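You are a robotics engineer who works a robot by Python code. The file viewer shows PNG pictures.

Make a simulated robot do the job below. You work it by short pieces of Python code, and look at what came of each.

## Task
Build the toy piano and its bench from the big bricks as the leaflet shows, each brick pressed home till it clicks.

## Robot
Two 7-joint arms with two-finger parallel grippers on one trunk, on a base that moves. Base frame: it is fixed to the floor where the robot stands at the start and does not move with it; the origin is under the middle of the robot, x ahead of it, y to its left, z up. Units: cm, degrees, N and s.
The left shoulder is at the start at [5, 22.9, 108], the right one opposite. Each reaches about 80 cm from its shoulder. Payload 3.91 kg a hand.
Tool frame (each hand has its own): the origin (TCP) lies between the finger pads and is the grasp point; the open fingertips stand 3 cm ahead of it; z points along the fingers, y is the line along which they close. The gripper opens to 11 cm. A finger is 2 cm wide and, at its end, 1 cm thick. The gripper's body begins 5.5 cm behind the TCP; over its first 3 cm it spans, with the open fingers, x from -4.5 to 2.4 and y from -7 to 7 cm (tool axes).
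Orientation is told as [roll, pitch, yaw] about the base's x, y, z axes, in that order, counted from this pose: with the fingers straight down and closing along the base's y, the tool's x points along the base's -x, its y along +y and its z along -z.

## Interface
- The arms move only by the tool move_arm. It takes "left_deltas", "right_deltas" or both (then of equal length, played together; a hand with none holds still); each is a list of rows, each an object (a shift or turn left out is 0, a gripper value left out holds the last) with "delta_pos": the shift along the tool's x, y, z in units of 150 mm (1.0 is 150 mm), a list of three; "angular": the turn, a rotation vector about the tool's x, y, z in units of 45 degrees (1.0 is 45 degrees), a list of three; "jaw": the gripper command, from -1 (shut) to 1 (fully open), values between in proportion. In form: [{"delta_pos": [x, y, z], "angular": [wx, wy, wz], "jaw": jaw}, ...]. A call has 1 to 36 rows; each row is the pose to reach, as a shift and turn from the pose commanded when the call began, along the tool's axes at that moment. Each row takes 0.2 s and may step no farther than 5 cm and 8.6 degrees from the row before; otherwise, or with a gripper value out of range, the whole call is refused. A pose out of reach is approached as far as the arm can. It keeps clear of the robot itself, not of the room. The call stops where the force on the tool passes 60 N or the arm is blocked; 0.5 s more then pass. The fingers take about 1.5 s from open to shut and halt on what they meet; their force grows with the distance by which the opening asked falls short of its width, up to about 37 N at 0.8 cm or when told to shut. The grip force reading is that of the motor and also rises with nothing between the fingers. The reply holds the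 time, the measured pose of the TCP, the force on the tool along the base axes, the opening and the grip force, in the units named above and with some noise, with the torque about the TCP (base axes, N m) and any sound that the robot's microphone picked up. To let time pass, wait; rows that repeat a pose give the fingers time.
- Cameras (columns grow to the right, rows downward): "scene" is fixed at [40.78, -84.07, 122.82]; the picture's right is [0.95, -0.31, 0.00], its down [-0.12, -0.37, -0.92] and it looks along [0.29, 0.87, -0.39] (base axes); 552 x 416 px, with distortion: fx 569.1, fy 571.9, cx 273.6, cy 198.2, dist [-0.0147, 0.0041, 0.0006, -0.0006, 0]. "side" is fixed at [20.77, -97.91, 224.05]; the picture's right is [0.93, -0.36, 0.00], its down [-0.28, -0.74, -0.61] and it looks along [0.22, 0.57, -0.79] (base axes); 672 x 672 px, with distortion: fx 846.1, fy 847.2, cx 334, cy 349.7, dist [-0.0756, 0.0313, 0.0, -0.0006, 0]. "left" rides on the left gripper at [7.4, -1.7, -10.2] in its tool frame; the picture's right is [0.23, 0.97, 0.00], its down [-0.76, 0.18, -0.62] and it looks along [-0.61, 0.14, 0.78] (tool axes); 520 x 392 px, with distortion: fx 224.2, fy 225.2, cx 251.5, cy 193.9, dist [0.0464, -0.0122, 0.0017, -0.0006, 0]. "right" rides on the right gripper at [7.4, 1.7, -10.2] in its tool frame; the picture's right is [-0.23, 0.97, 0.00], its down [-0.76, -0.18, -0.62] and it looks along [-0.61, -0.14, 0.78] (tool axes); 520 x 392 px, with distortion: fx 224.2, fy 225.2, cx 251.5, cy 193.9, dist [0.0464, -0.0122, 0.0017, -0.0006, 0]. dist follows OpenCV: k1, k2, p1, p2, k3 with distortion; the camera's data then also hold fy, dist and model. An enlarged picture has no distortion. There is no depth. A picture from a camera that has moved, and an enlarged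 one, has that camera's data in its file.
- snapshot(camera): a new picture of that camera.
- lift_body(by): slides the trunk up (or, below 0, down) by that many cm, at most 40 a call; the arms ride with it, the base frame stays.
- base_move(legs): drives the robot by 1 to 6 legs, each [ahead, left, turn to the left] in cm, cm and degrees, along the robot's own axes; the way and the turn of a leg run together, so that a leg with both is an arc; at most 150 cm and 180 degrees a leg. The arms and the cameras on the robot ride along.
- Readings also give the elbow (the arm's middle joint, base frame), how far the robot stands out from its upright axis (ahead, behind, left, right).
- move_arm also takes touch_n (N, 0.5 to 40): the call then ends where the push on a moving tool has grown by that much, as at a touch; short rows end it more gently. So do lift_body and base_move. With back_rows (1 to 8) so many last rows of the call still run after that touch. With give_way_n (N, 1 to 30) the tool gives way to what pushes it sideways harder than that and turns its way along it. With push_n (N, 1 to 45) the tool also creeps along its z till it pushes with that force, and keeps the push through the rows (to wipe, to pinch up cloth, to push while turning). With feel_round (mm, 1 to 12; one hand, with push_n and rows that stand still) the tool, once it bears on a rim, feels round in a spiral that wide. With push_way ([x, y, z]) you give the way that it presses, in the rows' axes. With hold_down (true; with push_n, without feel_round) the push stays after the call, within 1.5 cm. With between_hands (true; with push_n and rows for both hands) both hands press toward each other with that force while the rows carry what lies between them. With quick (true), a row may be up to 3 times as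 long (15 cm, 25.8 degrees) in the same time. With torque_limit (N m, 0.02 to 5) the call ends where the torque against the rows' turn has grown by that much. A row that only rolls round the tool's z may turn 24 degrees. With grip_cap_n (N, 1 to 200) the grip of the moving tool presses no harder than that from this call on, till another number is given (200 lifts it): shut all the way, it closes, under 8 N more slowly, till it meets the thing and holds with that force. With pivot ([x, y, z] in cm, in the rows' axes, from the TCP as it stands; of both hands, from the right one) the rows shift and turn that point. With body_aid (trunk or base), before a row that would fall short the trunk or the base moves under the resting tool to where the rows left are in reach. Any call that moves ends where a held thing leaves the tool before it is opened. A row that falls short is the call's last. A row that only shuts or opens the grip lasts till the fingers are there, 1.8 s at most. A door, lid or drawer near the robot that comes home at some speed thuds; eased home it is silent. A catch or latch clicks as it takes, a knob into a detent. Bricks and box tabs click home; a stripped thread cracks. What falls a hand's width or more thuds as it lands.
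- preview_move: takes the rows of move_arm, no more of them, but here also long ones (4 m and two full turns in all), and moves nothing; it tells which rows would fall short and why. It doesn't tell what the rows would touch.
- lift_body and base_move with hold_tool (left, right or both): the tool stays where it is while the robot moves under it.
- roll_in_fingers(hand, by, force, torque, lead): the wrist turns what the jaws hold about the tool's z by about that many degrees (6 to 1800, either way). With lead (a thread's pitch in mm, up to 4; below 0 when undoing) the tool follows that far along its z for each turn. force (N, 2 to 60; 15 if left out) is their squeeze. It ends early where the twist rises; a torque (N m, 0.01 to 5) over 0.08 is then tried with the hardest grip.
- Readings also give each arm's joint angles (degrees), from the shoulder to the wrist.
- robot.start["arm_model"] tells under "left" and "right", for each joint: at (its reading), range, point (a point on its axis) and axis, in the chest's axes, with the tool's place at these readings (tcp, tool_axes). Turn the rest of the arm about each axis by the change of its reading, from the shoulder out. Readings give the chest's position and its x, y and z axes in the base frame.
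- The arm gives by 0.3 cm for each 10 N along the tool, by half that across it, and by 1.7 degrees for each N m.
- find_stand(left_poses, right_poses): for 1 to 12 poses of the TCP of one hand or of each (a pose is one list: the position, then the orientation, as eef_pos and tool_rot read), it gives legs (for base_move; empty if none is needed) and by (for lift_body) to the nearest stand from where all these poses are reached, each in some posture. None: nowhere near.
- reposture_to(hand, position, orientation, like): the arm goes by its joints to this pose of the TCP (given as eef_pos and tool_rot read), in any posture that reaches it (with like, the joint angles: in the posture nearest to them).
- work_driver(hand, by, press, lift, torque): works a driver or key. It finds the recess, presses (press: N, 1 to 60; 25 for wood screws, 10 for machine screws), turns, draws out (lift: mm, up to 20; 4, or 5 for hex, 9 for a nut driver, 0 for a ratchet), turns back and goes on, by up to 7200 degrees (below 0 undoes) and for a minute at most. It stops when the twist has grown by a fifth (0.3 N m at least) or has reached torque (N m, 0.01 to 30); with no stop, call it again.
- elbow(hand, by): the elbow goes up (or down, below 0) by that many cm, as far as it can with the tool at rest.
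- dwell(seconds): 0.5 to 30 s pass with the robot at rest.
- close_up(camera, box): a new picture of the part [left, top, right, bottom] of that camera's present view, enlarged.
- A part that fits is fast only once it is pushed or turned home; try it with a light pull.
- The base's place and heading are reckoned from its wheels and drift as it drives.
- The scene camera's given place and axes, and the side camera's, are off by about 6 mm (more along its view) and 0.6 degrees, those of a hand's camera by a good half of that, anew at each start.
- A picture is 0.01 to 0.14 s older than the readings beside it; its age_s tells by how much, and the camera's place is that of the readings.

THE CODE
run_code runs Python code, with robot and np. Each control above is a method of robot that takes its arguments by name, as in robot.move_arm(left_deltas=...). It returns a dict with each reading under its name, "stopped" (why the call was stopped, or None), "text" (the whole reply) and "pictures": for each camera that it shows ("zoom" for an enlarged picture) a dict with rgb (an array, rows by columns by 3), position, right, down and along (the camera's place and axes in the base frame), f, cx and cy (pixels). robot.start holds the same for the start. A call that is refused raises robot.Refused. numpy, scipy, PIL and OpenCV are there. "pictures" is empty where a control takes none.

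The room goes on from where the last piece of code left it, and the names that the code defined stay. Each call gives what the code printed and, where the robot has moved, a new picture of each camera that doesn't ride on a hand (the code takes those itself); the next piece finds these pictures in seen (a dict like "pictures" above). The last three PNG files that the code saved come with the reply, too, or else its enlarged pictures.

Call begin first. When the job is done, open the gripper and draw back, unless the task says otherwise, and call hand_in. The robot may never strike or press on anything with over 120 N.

Request:
begin()

```text
The code runs in /workdir/runs/start0.
time_s: 0.0
left_eef_pos: [54.63, 19.32, 105.99]
left_tool_rot: [0.0, 0.0, 0.0]
left_contact_force: [-0.5, -0.8, -0.2]
left_torque: [-0.01, 0.02, -0.02]
left_gripper_width: 10.99
left_gripper_force: 0.0
left_joint angles: [97.3, 27.8, -68.9, 68.5, 87.1, -115.2, 41.2]
left_elbow: [32.76, 35.74, 112.59]
right_eef_pos: [37.93, -17.23, 102.55]
right_tool_rot: [-0.1, 0.0, 0.1]
right_contact_force: [-0.1, 0.2, -0.1]
right_torque: [0.01, 0.0, 0.03]
right_gripper_width: 11.0
right_gripper_force: 0.1
right_joint angles: [89.0, 43.0, -61.7, 115.2, -78.1, 115.2, -105.3]
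right_elbow: [28.69, -42.65, 108.45]
trunk travel left (down, up): [-30.0, 20.3]
robot x, y, heading: [0.09, 0.12, 0.0]
stands out: [59.6, 29.5, 42.9, 49.7]
chest position: [0.08, 0.01, 107.95]
chest axes: [[1.0, 0.0, 0.0], [0.0, 1.0, 0.0], [0.0, 0.0, 1.0]]
at 0 s; pictures: scene, side
```

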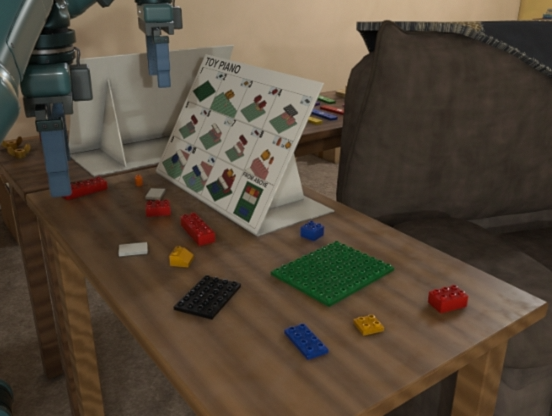

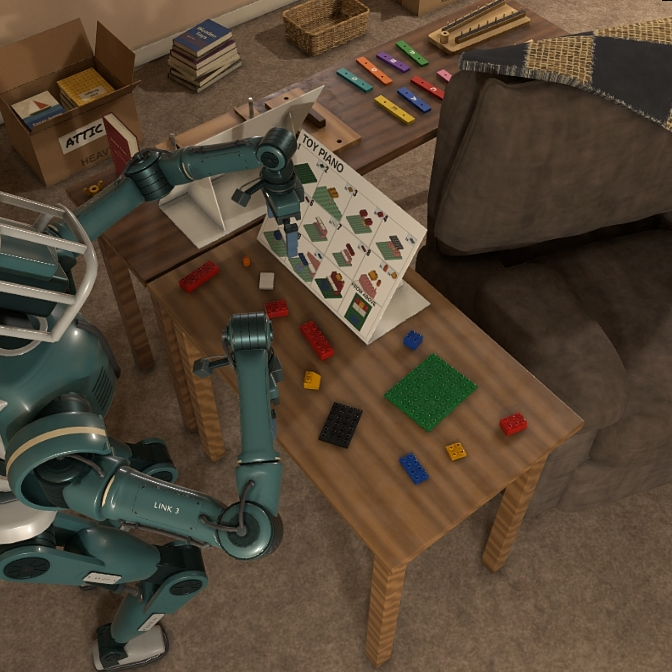

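```python
from PIL import Image
import cv2
def save(p,name,s=1):
    im=Image.fromarray(np.asarray(p['rgb']).astype(np.uint8))
    if s!=1: im=im.resize((int(im.width*s),int(im.height*s)),Image.LANCZOS)
    im.save(name)
print(robot.start.keys())
r=robot.close_up(camera='scene',box=[150,45,335,240]); print(r['text']); save(r['pictures']['zoom'],'a.png')
print({k:(v if k!='rgb' else v.shape) for k,v in r['pictures']['zoom'].items()})
r=robot.snapshot(camera='left'); print(r['text']); save(r['pictures']['left'],'b.png',2)
print({k:(v if k!='rgb' else v.shape) for k,v in r['pictures']['left'].items()})
r=robot.snapshot(camera='right'); save(r['pictures']['right'],'c.png',2)
print(robot.start['arm_model'])
```

```text
dict_keys(['stopped', 'text', 'time_s', 'left_eef_pos', 'left_tool_rot', 'left_contact_force', 'left_torque', 'left_gripper_width', 'left_gripper_force', 'left_joint angles', 'left_elbow', 'right_eef_pos', 'right_tool_rot', 'right_contact_force', 'right_torque', 'right_gripper_width', 'right_gripper_force', 'right_joint angles', 'right_elbow', 'trunk travel left (down, up)', 'robot x, y, heading', 'stands out', 'chest position', 'chest axes', 'pictures', 'arm_model'])
2.15 times; it has an f, cx and cy of its own
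{'position': array([ 40.78, -84.07, 122.82]), 'right': array([ 0.9495, -0.3139,  0.    ]), 'down': array([-0.1222, -0.3697, -0.9211]), 'along': array([ 0.2891,  0.8745, -0.3894]), 'f': 1221.4, 'cx': 342.7, 'cy': 327.7, 'age_s': 0.03, 'rgb': (417, 552, 3)}
taken
{'position': array([ 47.32,  17.49, 116.  ]), 'right': array([-2.280e-01,  9.736e-01,  2.000e-04]), 'down': array([0.7614, 0.1782, 0.6233]), 'along': array([ 0.6068,  0.1423, -0.782 ]), 'f': 224.2, 'cx': 251.5, 'cy': 193.9, 'fy': 225.2, 'dist': array([ 0.0464, -0.0122,  0.0017, -0.0006,  0.    ]), 'model': 'radial', 'age_s': 0.055, 'rgb': (392, 520, 3)}
{'left': {'at': [97.33, 27.82, -68.9, 68.48, 87.08, -115.17, 41.23], 'range': [[-66.0, 170.0], [-23.0, 147.0], [-147.0, 147.0], [2.0, 144.0], [-164.0, 164.0], [-115.0, 115.0], [-172.0, 172.0]], 'point': [[5.0, 16.46, 0.0], [5.0, 22.9, 0.0], [13.16, 27.24, 1.05], [32.97, 35.72, 4.32], [40.85, 31.46, 8.31], [54.74, 19.29, 16.99], [54.74, 19.29, 11.49]], 'axis': [[0.0, -1.0, 0.0], [-0.1276, 0.0, 0.9918], [-0.8772, -0.4667, -0.1128], [0.2856, -0.3184, -0.9039], [-0.6807, 0.5965, -0.4252], [-0.6591, -0.7521, 0.0002], [0.0002, 0.0001, 1.0]], 'slides': [False, False, False, False, False, False, False], 'tcp': [54.73, 19.29, -2.01], 'tool_axes': [[-1.0, 0.0, 0.0002], [0.0, 1.0, -0.0001], [-0.0002, -0.0001, -1.0]]}, 'right': {'at': [89.0, 43.01, -61.68, 115.21, -78.13, 115.16, -105.33], 'range': [[-66.0, 170.0], [-23.0, 147.0], [-147.0, 147.0], [2.0, 144.0], [-164.0, 164.0], [-115.0, 115.0], [-172.0, 172.0]], 'point': [[5.0, -16.46, 0.0], [5.0, -22.9, 0.0], [11.8, -29.24, -0.12], [28.88, -42.76, 0.53], [33.02, -35.06, 4.99], [37.9, -17.26, 13.66], [37.9, -17.26, 8.16]], 'axis': [[0.0, -1.0, 0.0], [-0.0174, 0.0, -0.9998], [0.7311, -0.6821, -0.0127], [-0.3083, -0.3469, 0.8858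], [0.2393, 0.8729, 0.4252], [-0.9644, 0.2643, 0.0], [0.0, 0.0, -1.0]], 'slides': [False, False, False, False, False, False, False], 'tcp': [37.9, -17.26, -5.34], 'tool_axes': [[-1.0, -0.0001, 0.0], [-0.0001, 1.0, 0.0], [0.0, 0.0, -1.0]]}}
at 0 s; pictures: a.png, b.png, c.png
```

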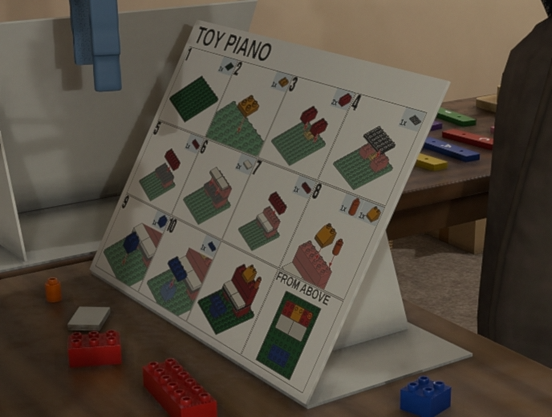

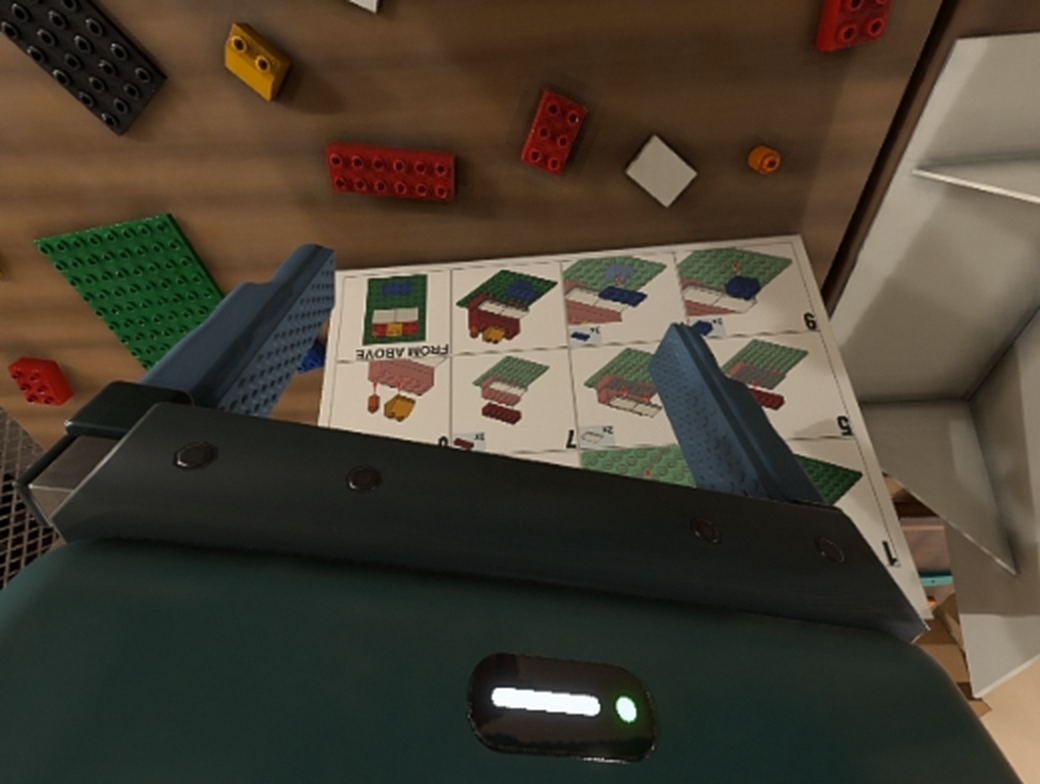

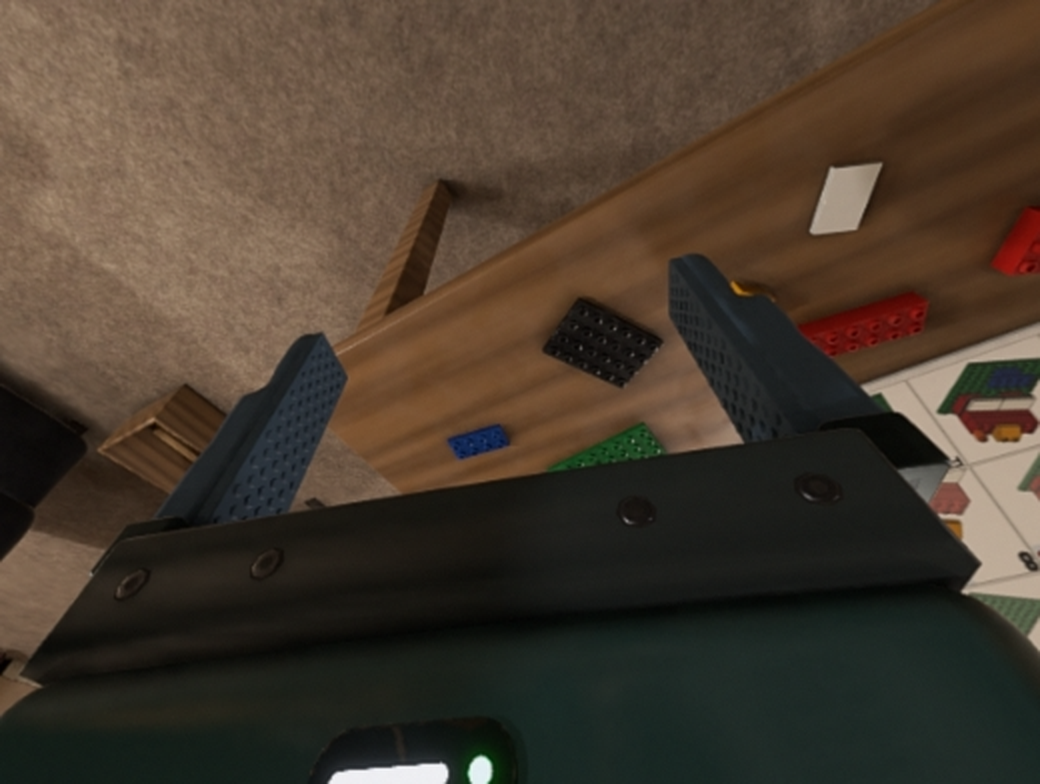

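```python
def zoom(cam,box):
    r=robot.close_up(camera=cam,box=[int(b) for b in box]); return r['pictures']['zoom']
def tile(ims,cols,name,s=1):
    ims=[np.asarray(i['rgb'] if isinstance(i,dict) else i).astype(np.uint8) for i in ims]
    h=max(i.shape[0] for i in ims); w=max(i.shape[1] for i in ims)
    rows=(len(ims)+cols-1)//cols
    out=np.zeros((rows*h,cols*w,3),np.uint8)
    for k,i in enumerate(ims):
        out[(k//cols)*h:(k//cols)*h+i.shape[0],(k%cols)*w:(k%cols)*w+i.shape[1]]=i
    save({'rgb':out},name,s)
z=[zoom('scene',b) for b in [[180,65,272,134],[235,75,327,144],[160,100,252,169],[220,115,312,184]]]
tile(z,2,'a.png',1.3)
z=[zoom('scene',b) for b in [[150,135,242,204],[205,160,297,229]]]
tile(z,2,'b.png',1.3)
z=[zoom('side',b) for b in [[290,135,402,247],[330,190,442,302],[255,195,367,307],[295,240,407,352]]]
tile(z,2,'c.png',1)
```

```text
at 0 s; pictures: a.png, b.png, c.png
```

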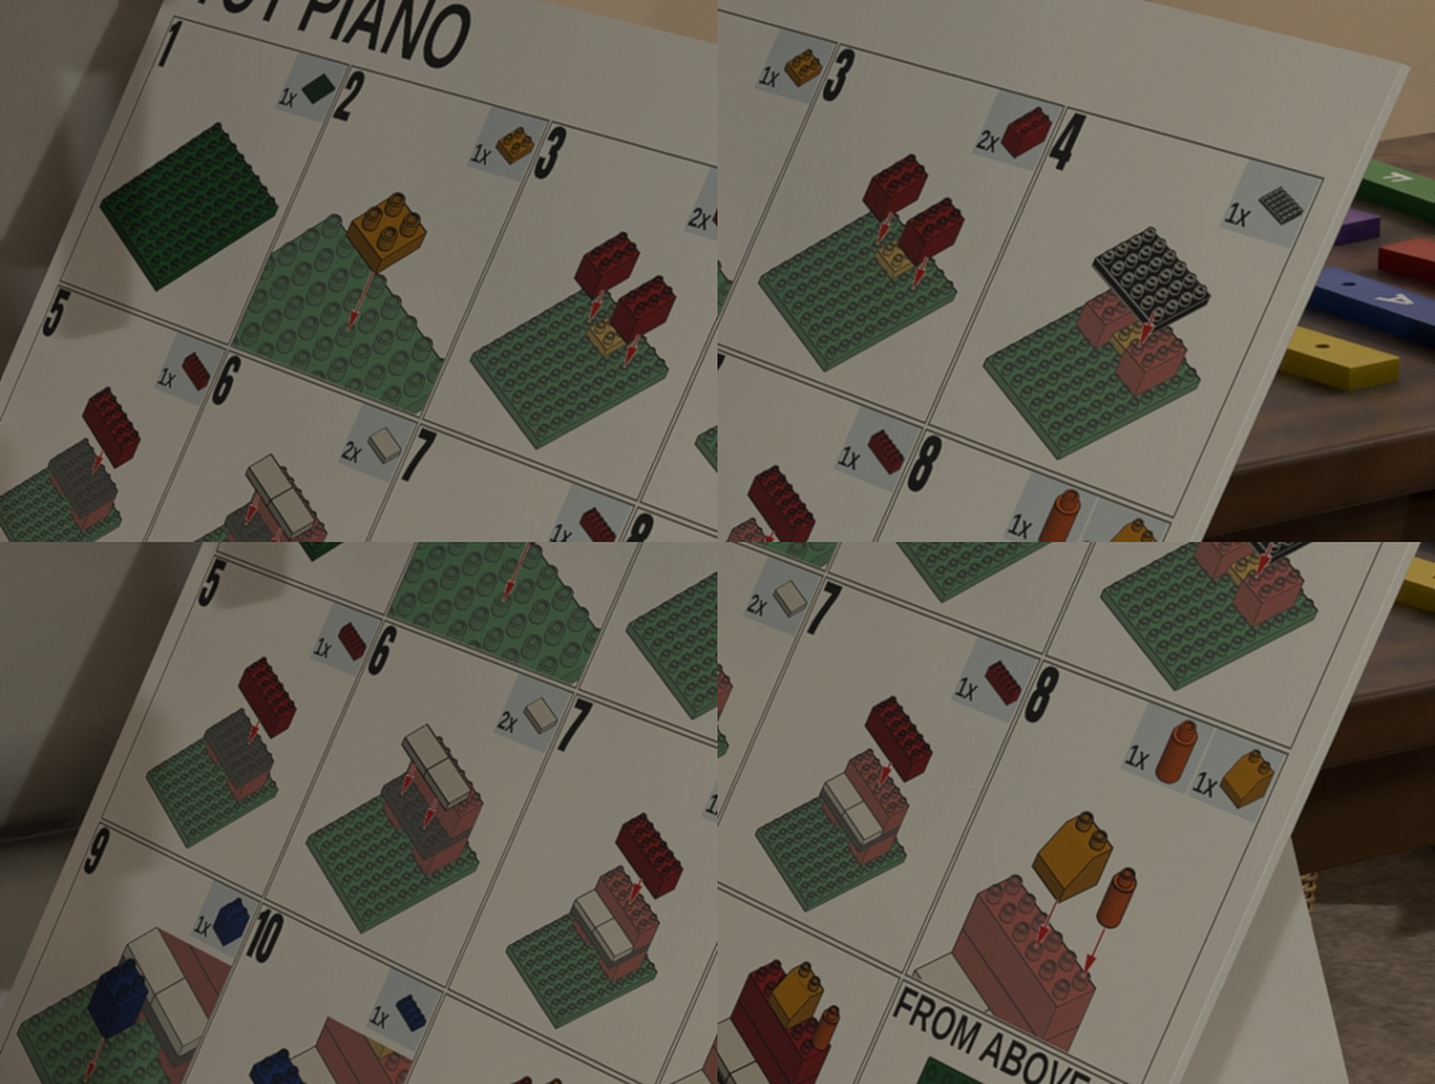

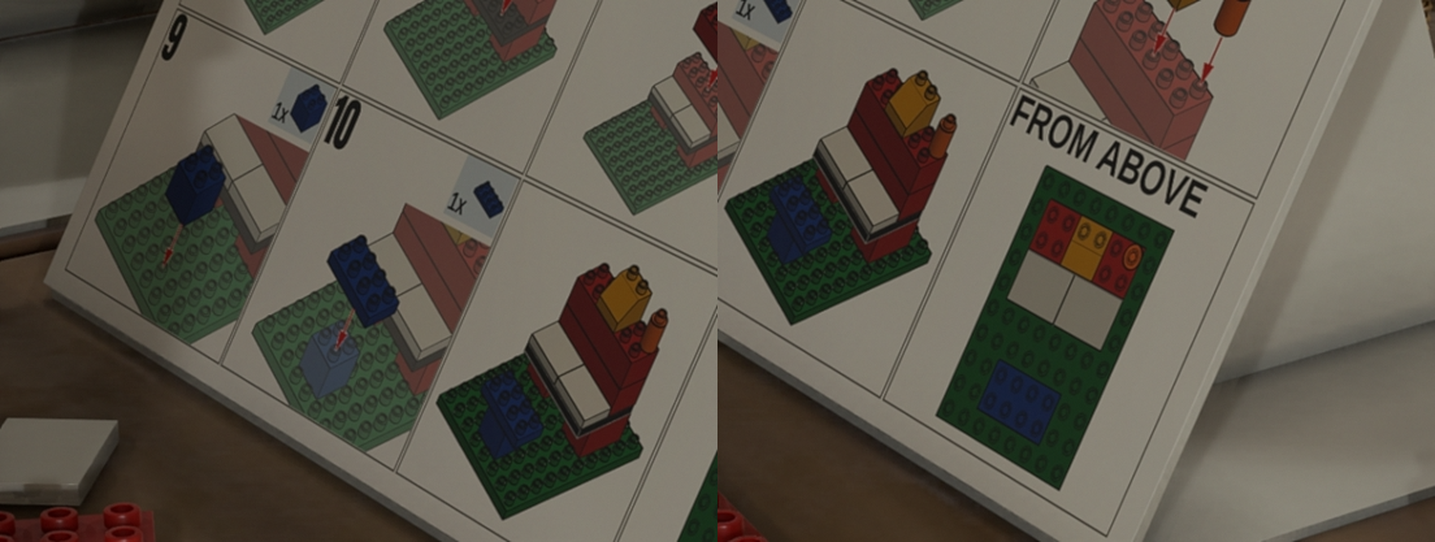

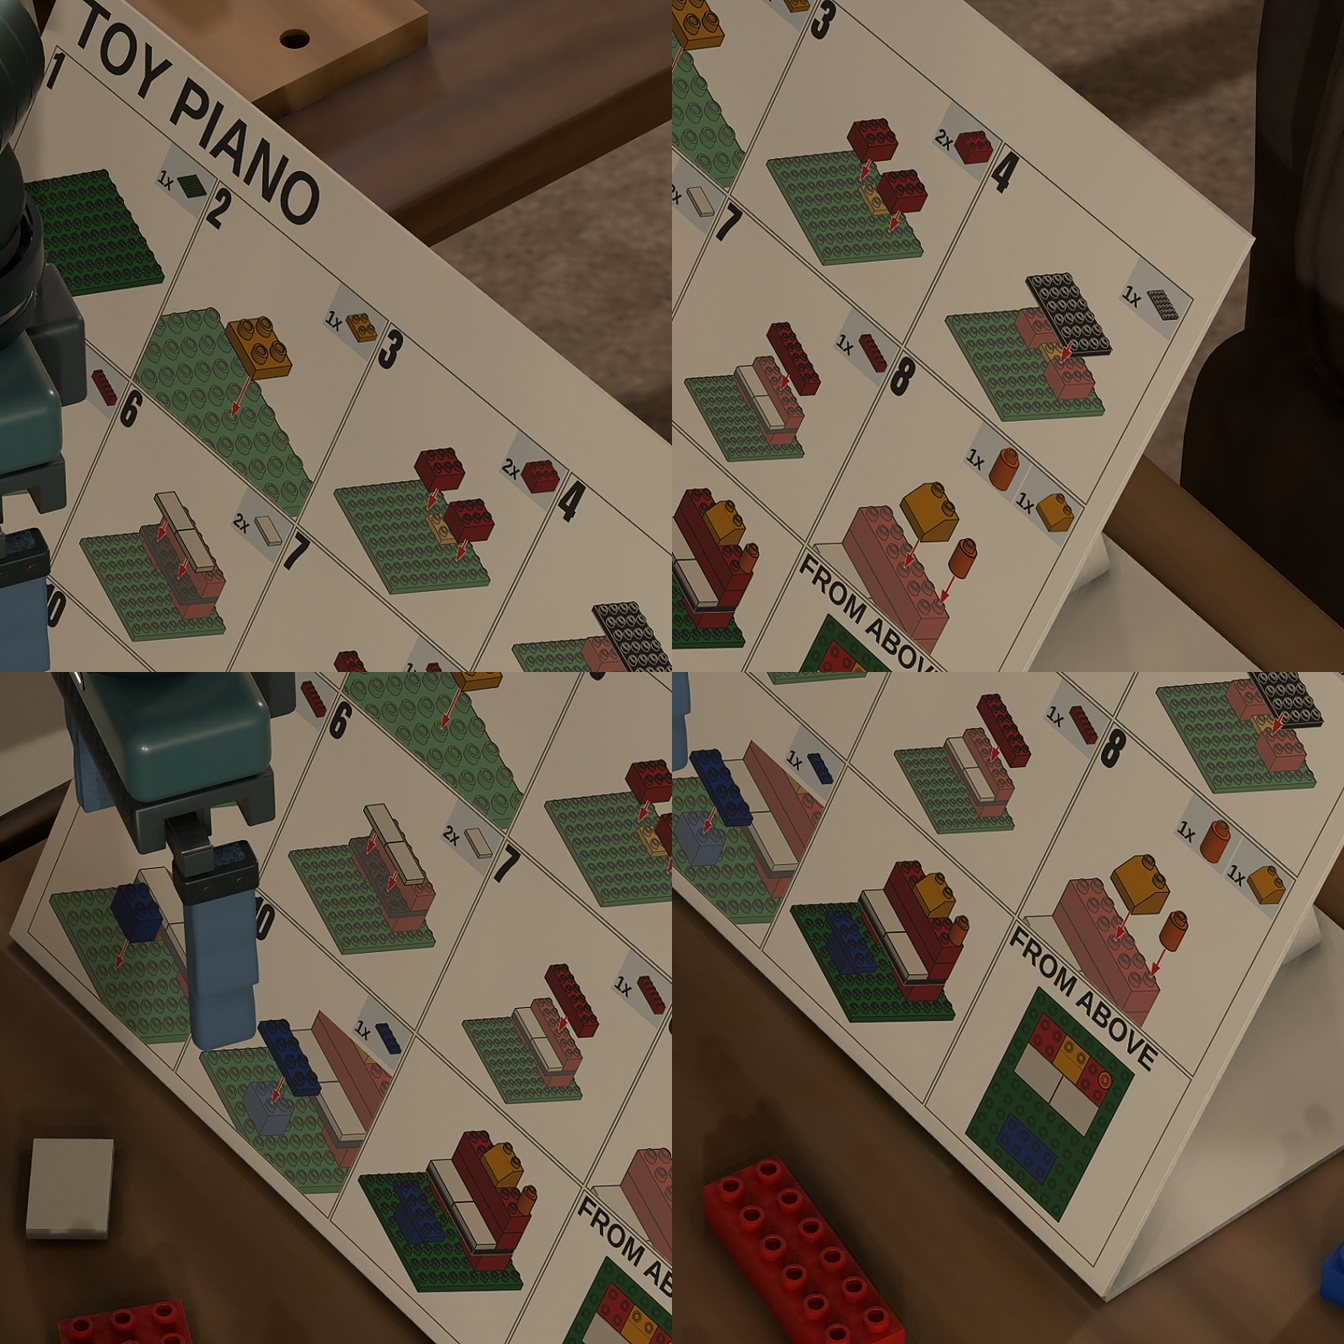

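```python
from scipy.spatial.transform import Rotation as Rot
R0=np.diag([-1.,1,-1])
def rpy2R(r): return Rot.from_euler('xyz',r,degrees=True).as_matrix()@R0
def R2rpy(R): return Rot.from_matrix(R@R0.T).as_euler('xyz',degrees=True)
def Kd(p):
    K=np.array([[p['f'],0,p['cx']],[0,p.get('fy',p['f']),p['cy']],[0,0,1.]])
    d=np.array(p.get('dist',np.zeros(5)),float)
    return K,d
def camR(p): return np.array([p['right'],p['down'],p['along']],float)
def ray(p,uv):
    K,d=Kd(p)
    n=cv2.undistortPoints(np.array(uv,float).reshape(-1,1,2),K,d).reshape(-1,2)
    v=np.c_[n,np.ones(len(n))]@camR(p)
    v/=np.linalg.norm(v,axis=1)[:,None]
    return v[0] if np.ndim(uv)==1 else v
def onz(p,uv,z):
    v=ray(p,uv); o=np.array(p['position'],float)
    t=(z-o[2])/v[...,2]
    return o+v*t[...,None] if v.ndim==2 else o+v*t
def proj(p,X):
    K,d=Kd(p); X=np.array(X,float)
    c=(X.reshape(-1,3)-p['position'])@camR(p).T
    u,_=cv2.projectPoints(c,np.zeros(3),np.zeros(3),K,d)
    u=u.reshape(-1,2)
    return u[0] if X.ndim==1 else u
def tri(obs):
    A=np.zeros((3,3));b=np.zeros(3)
    for p,uv in obs:
        v=ray(p,uv);M=np.eye(3)-np.outer(v,v);A+=M;b+=M@np.array(p['position'])
    X=np.linalg.solve(A,b)
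    return X,[float(np.linalg.norm(np.cross(X-p['position'],ray(p,uv)))) for p,uv in obs]
def snap(c): return robot.snapshot(camera=c)['pictures'][c]
np.set_printoptions(precision=2,suppress=True,linewidth=160)
S0=snap('scene');D0=snap('side');L0=snap('left');Rr0=snap('right')
print(tri([(S0,(546,305)),(D0,(583,422))]))
print(tri([(S0,(258,235)),(D0,(367,344))]))
print(tri([(S0,(157,173)),(D0,(257,239)),(L0,(400,118))]))
print(tri([(S0,(323,82)),(D0,(427,230))]))
print(tri([(S0,(139,177)),(D0,(246,259)),(L0,(382,77))]))
z=[zoom('left',b) for b in [[160,125,250,193],[220,120,310,188],[270,118,360,186],[330,112,420,180]]]
tile([np.rot90(i['rgb'],2) for i in z],2,'a.png',1.4)
```

```text
(array([104.85, -26.41,  73.15]), [0.2608183980002183, 0.26081839800021517])
(array([68.95,  8.4 , 74.59]), [0.6942039632493164, 0.6942039632492915])
(array([55.66, 47.47, 75.13]), [1.1705252768970038, 1.0598098717447415, 0.37248545592715926])
(array([ 82.9 ,  12.16, 101.79]), [0.7039579422369124, 0.7039579422368853])
(array([50.47, 39.05, 77.85]), [0.9742864147835449, 1.215667907437567, 0.4324654008311974])
at 0 s; pictures: a.png
```

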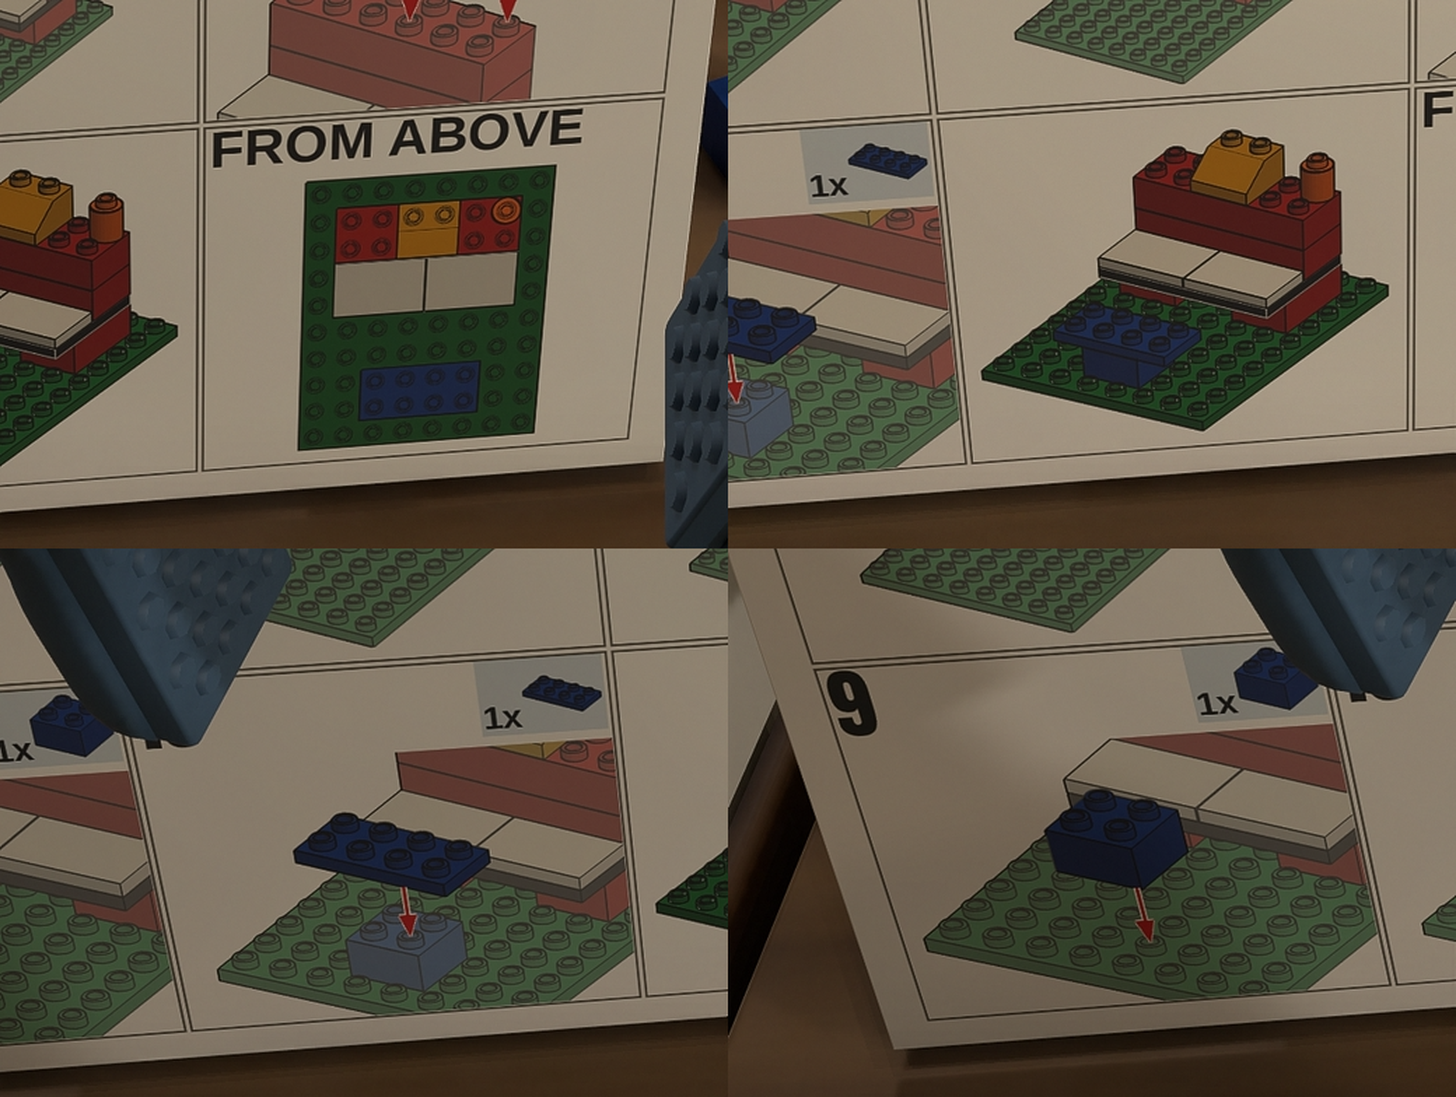

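```python
last=robot.start
def upd(r):
    global last
    if 'left_eef_pos' in r: last=r
    return r
def pose(h,r=None):
    r=r or last
    return np.array(r[h+'_eef_pos'],float),rpy2R(r[h+'_tool_rot'])
def jawv(w): return float(np.clip(w/5.5-1,-1,1))
def mkrows(p0,Ra,wps,step=3.0,astep=7.0):
    rows=[];pc,Rc=p0,Ra
    for wp in wps:
        p1,R1=np.array(wp[0],float),wp[1]
        rv=Rot.from_matrix(Rc.T@R1).as_rotvec()
        n=int(max(1,np.ceil(np.linalg.norm(p1-pc)/step),np.ceil(np.degrees(np.linalg.norm(rv))/astep)))
        for k in range(1,n+1):
            p=pc+(p1-pc)*k/n; R=Rc@Rot.from_rotvec(rv*k/n).as_matrix()
            rows.append({'delta_pos':[float(a) for a in Ra.T@(p-p0)/15],'angular':[float(a) for a in np.degrees(Rot.from_matrix(Ra.T@R).as_rotvec())/45]})
        pc,Rc=p1,R1
    return rows
def brief(r,h):
    s=f"t={r['time_s']} {h} pos={np.array(r[h+'_eef_pos'])} rot={np.array(r[h+'_tool_rot'])} F={np.array(r[h+'_contact_force'])} T={np.array(r[h+'_torque'])} w={r[h+'_gripper_width']} gf={r[h+'_gripper_force']} stop={r['stopped']}"
    ex={k:v for k,v in r.items() if k not in robot.start}
    print(s,ex if ex else '')
def asR(o): 
    o=np.array(o,float); return o if o.shape==(3,3) else rpy2R(o)
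def goto(h,pos=None,o=None,w=None,via=(),step=3.0,astep=7.0,quiet=False,**kw):
    p0,Ra=pose(h)
    R1=Ra if o is None else asR(o); p1=p0 if pos is None else np.array(pos,float)
    wps=[(v[0],asR(v[1])) for v in via]+[(p1,R1)]
    rows=mkrows(p0,Ra,wps,step,astep)
    assert len(rows)<=36,len(rows)
    if w is not None:
        for x in rows: x['jaw']=jawv(w)
    r=upd(robot.move_arm(**{h+'_deltas':rows},**kw))
    if not quiet: brief(r,h)
    return r
def prev(h,pos,o):
    p0,Ra=pose(h)
    rows=mkrows(p0,Ra,[(pos,asR(o))],4.5,8)
    print(robot.preview_move(**{h+'_deltas':rows[:36]})['text'])
r=goto('left',[59,25,108],[0,-26,5]); print(r['text']); print(r['pictures'].keys())
L=snap('left'); save({'rgb':np.rot90(L['rgb'],2)},'a.png',2)
print(proj(L,[[71.1,35.7,95.2],[74.4,25.9,95.2]]))
```

```text
t=1.2 left pos=[ 59.11  24.98 108.07] rot=[  0.  -26.1   4.7] F=[-0.1 -0.2 -0.2] T=[ 0.04 -0.01 -0.04] w=10.99 gf=0.0 stop=None {"left joints allow a turn about the tool's z of": [210.0, -130.0]}
time_s: 1.2
left_eef_pos: [59.11, 24.98, 108.07]
left_tool_rot: [0.0, -26.1, 4.7]
left_contact_force: [-0.1, -0.2, -0.2]
left_torque: [0.04, -0.01, -0.04]
left_gripper_width: 10.99
left_gripper_force: 0.0
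left_joint angles: [101.5, 40.5, -75.6, 81.3, 76.8, -94.4, 43.3]
left_elbow: [29.18, 41.76, 112.92]
right_eef_pos: [37.93, -17.2, 102.56]
right_tool_rot: [-0.1, 0.0, 0.1]
right_contact_force: [1.0, 0.8, 0.8]
right_torque: [-0.01, 0.03, 0.0]
right_gripper_width: 11.0
right_gripper_force: 0.0
right_joint angles: [89.3, 42.9, -61.5, 115.0, -77.9, 115.4, -105.3]
right_elbow: [29.09, -42.52, 108.36]
left joints allow a turn about the tool's z of: [210.0, -130.0]
trunk travel left (down, up): [-30.0, 20.3]
robot x, y, heading: [0.09, 0.12, 0.0]
stands out: [61.7, 29.5, 48.5, 49.6]
chest position: [-0.13, -0.03, 107.81]
chest axes: [[1.0, 0.0, 0.0], [0.0, 1.0, -0.0002], [0.0, 0.0002, 1.0]]
dict_keys([])
[[311.19 159.87]
 [237.07 155.19]]
at 1 s; pictures: scene, side, a.png
```

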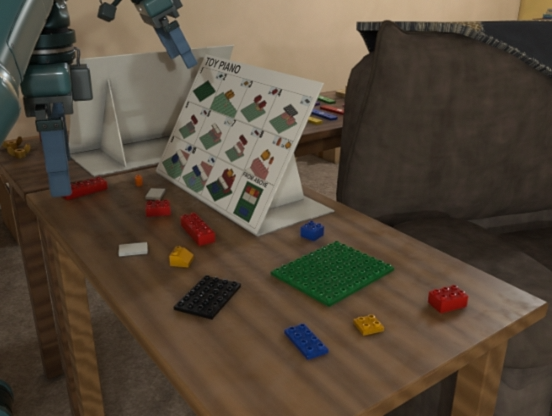

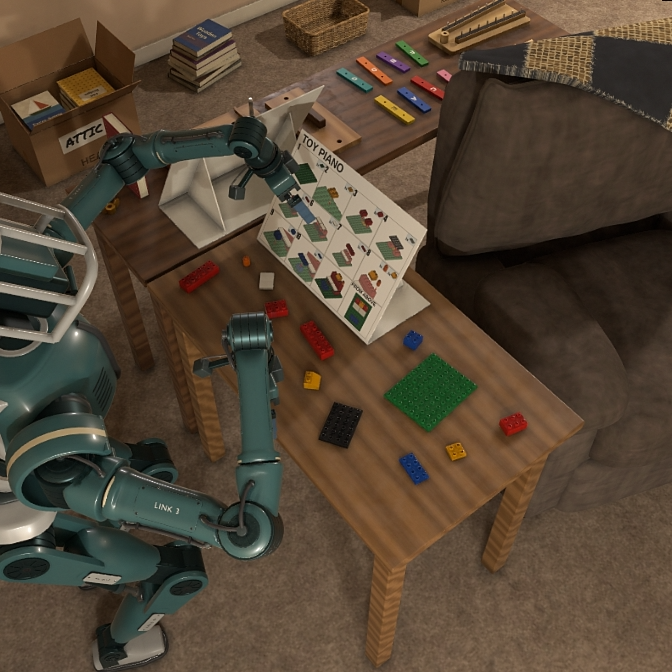

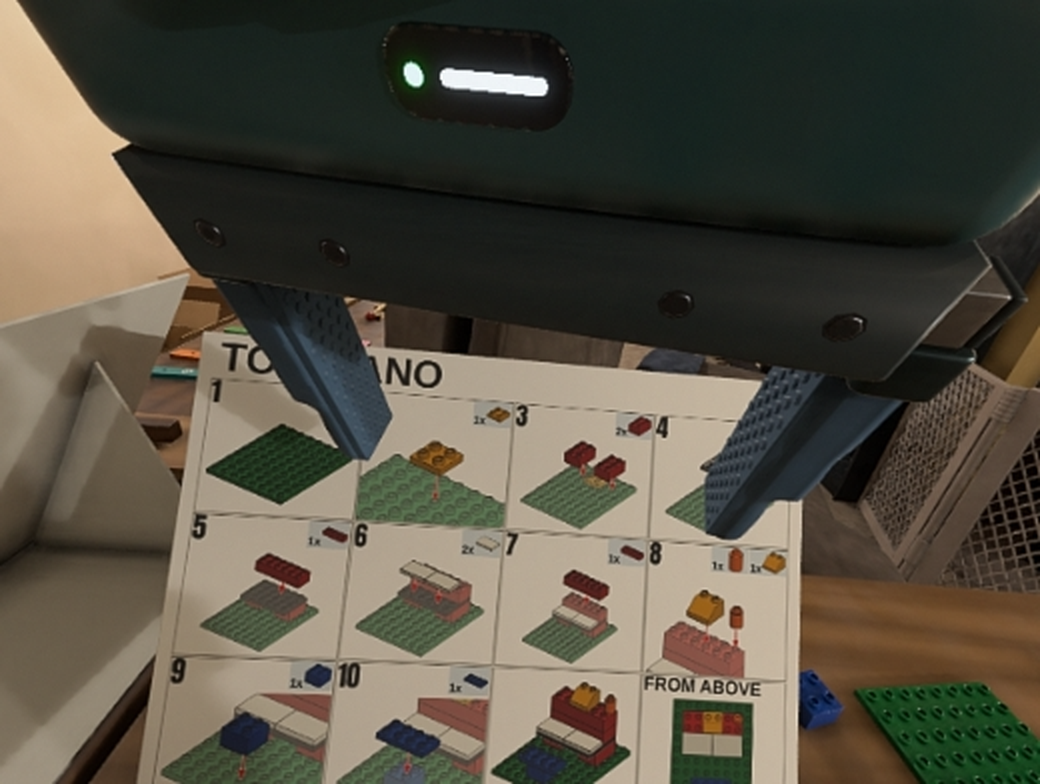

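```python
def zc(cam,u,v,k=6,p=None):
    W,H={'left':(520,392),'right':(520,392),'scene':(552,416),'side':(672,672)}[cam]
    w,h=W/k,H/k
    u=np.clip(u,w/2,W-w/2); v=np.clip(v,h/2,H-h/2)
    return zoom(cam,[round(u-w/2),round(v-h/2),round(u+w/2),round(v+h/2)])
def rr(x,y): return 520-x/2,392-y/2
z=[zc('left',*rr(x,y)) for x,y in [(435,465),(580,470),(265,595),(425,595)]]
tile([np.rot90(i['rgb'],2) for i in z[:2]],1,'a.png',2)
tile([np.rot90(i['rgb'],2) for i in z[2:]],1,'b.png',2)
r=goto('left',[61,17,108],[0,-26,5])
L=snap('left')
u=proj(L,[77.5,16.1,95.2]);print(u)
z=[zc('left',*u),zc('left',*proj(L,[74.4,25.9,95.2]))]
tile([np.rot90(i['rgb'],2) for i in z],1,'c.png',2)
```

```text
t=2.3 left pos=[ 60.91  16.92 107.72] rot=[  0.  -26.    5.5] F=[-0.1 -0.6  0.3] T=[-0.02  0.02 -0.02] w=10.99 gf=0.0 stop=None {"left joints allow a turn about the tool's z of": [220.0, -130.0]}
[220.74 157.11]
at 2 s; pictures: scene, side, a.png, b.png, c.png
```

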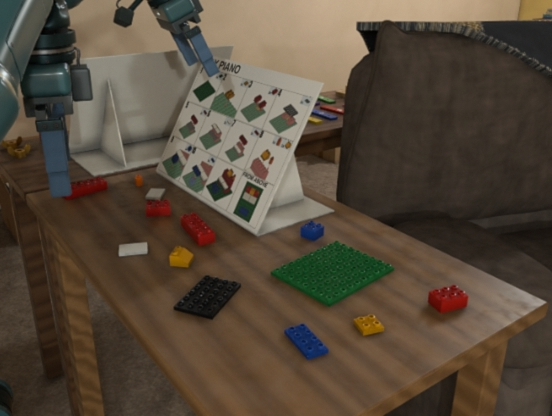

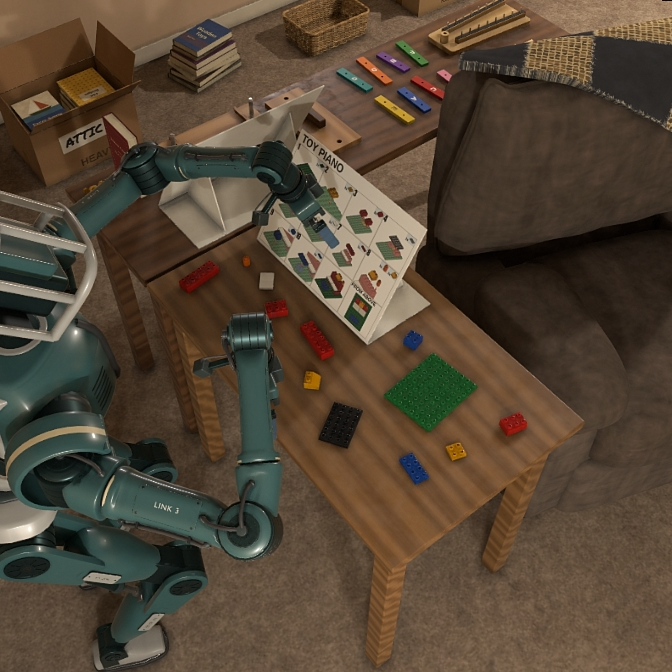

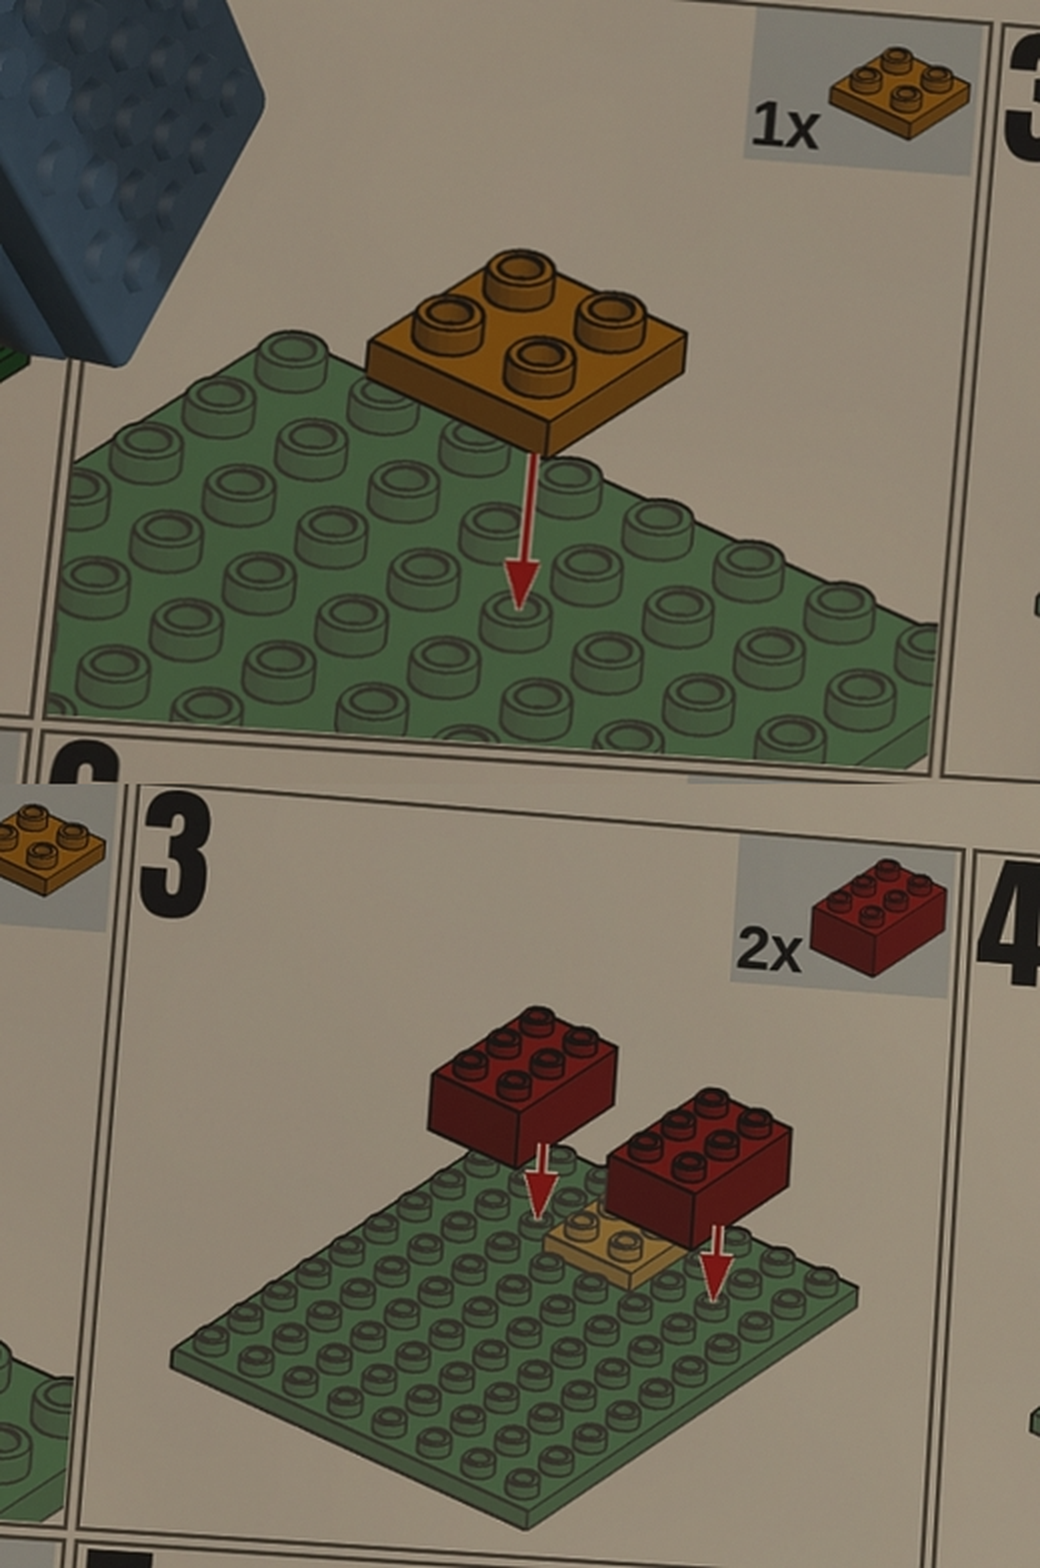

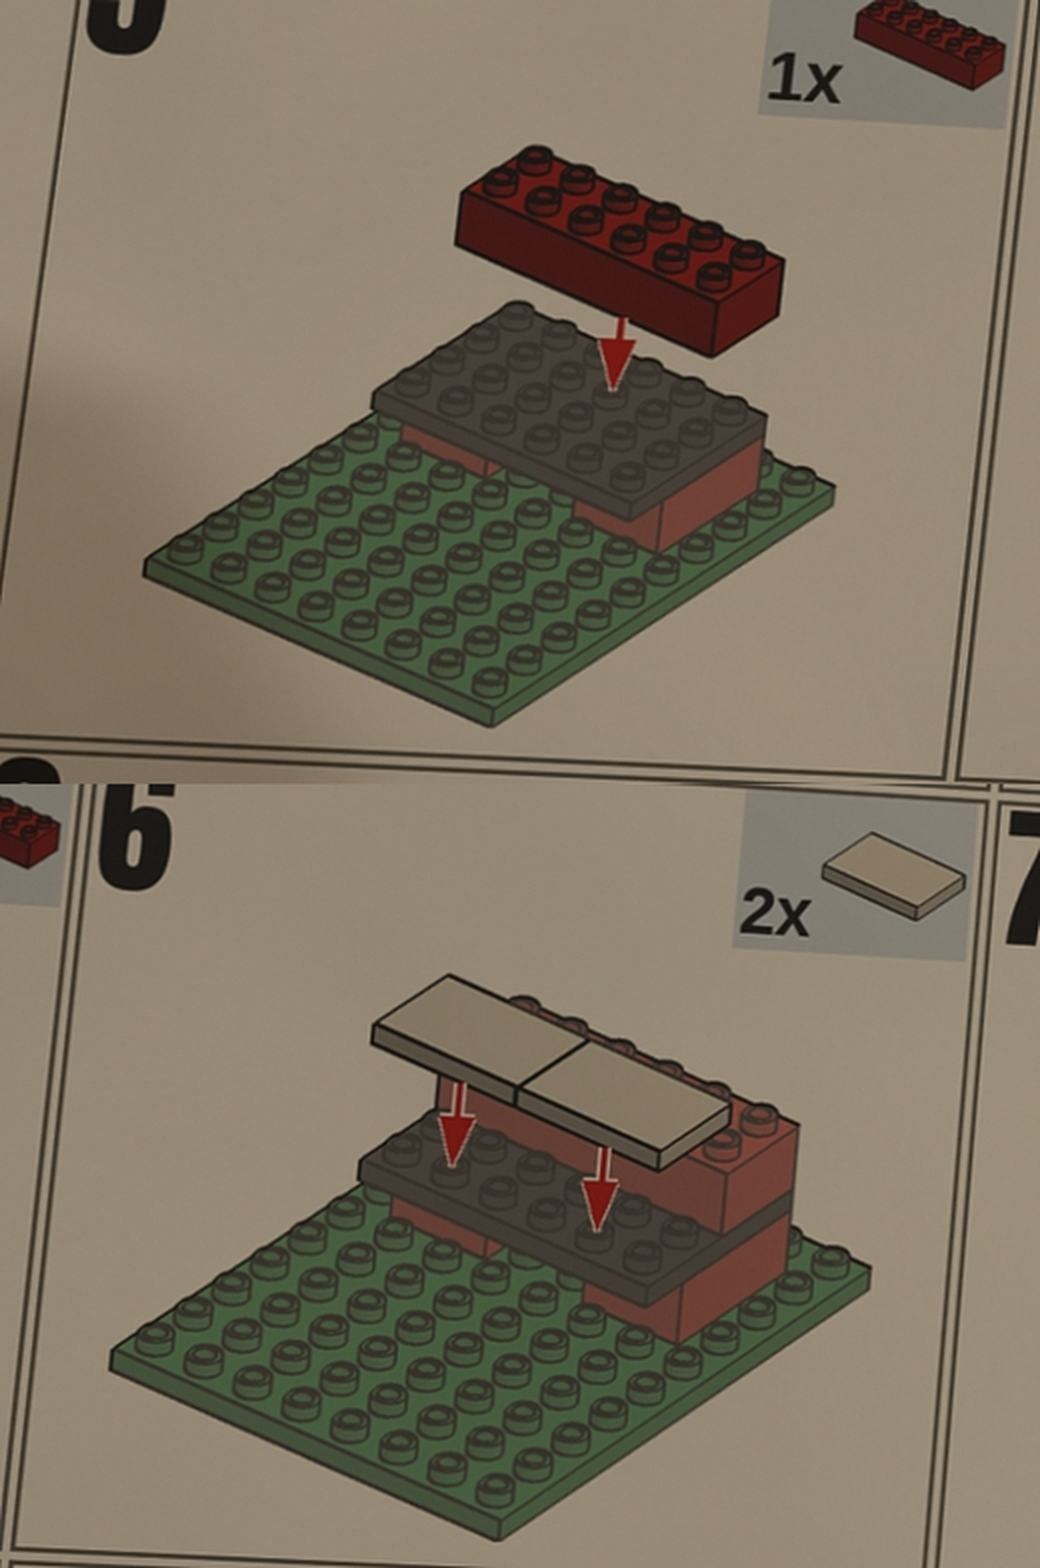

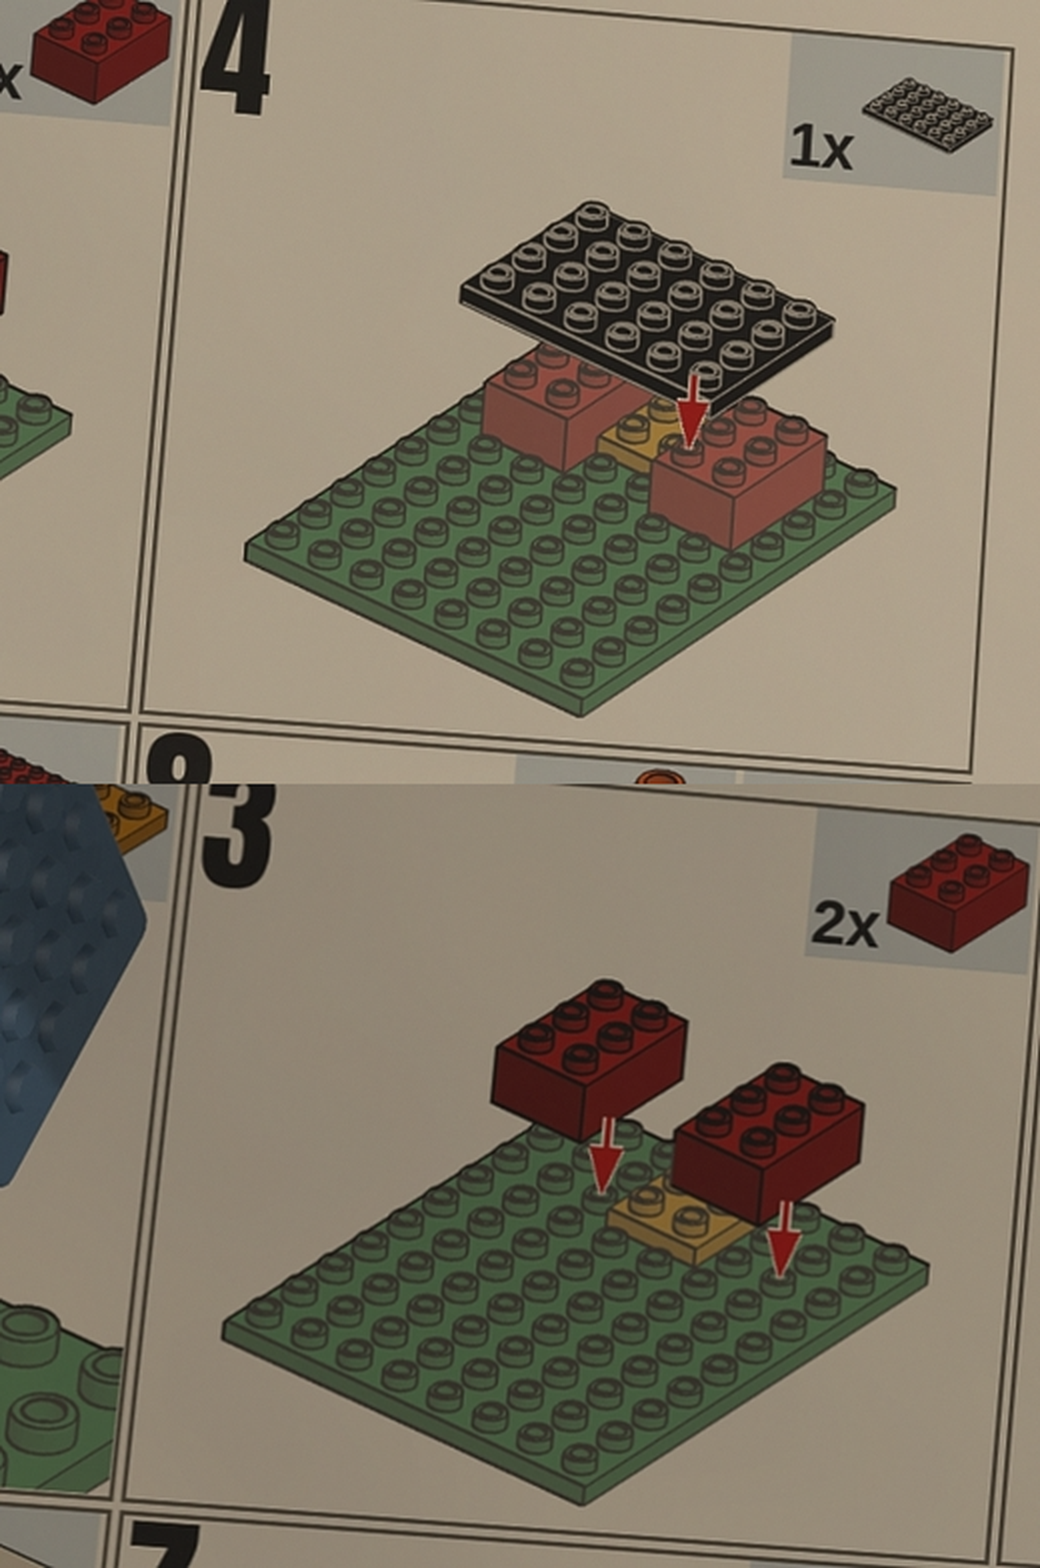

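```python
items={'red6a':(199,276),'orange':(246,261),'tileA':(266,280),'red3a':(276,308),'red6b':(317,340),'slope':(312,380),'black':(341,424),'blue2':(413,339),'green':(431,392),'red3b':(513,423),'yel':(456,451),'blue4':(414,468)}
for k,u in items.items(): print(k,onz(D0,u,75.5))
print('tileB',onz(S0,(133,249),75))
for u in [(147,286),(388,570),(583,422)]: print('corner',onz(D0,u,74.5))
for u in [(384,394),(432,353),(477,386),(430,431)]: print('green',onz(D0,u,75))
z=[zc('side',430,392),zc('side',440,455),zc('side',325,400),zc('side',250,285)]
tile(z,2,'a.png',1)
z=[zc('left',*proj(L,[73.5,14.5,88]))]
r=goto('left',[52,30,103],[0,-10,15])
L=snap('left')
z+=[zc('left',*proj(L,[60,43,79]))]
tile([np.rot90(i['rgb'],2) for i in z],1,'b.png',2)
save(L,'c.png',2)
```

```text
red6a [39.9  41.07 75.5 ]
orange [51.82 41.7  75.5 ]
tileA [54.39 34.07 75.5 ]
red3a [53.82 24.97 75.5 ]
red6b [59.37 12.78 75.5 ]
slope [54.54  2.88 75.5 ]
black [56.29 -9.82 75.5 ]
blue2 [79.53  5.32 75.5 ]
green [77.17 -9.23 75.5 ]
red3b [ 89.84 -22.56  75.5 ]
yel [ 75.75 -24.31  75.5 ]
blue4 [ 66.14 -24.81  75.5 ]
tileB [45.2   9.21 75.  ]
corner [27.59 43.39 74.5 ]
corner [ 52.97 -42.43  74.5 ]
corner [104.28 -27.23  74.5 ]
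green [67.75 -5.77 75.  ]
green [82.03  0.53 75.  ]
green [ 87.31 -11.09  75.  ]
green [ 73.   -17.78  75.  ]
t=3.9 left pos=[ 52.2   30.1  103.34] rot=[-0.2 -9.8 14.7] F=[-0.2  0.9  0.5] T=[0.01 0.   0.03] w=10.99 gf=0.1 stop=None {"left joints allow a turn about the tool's z of": [220.0, -120.0]}
at 4 s; pictures: scene, side, a.png, b.png, c.png
```

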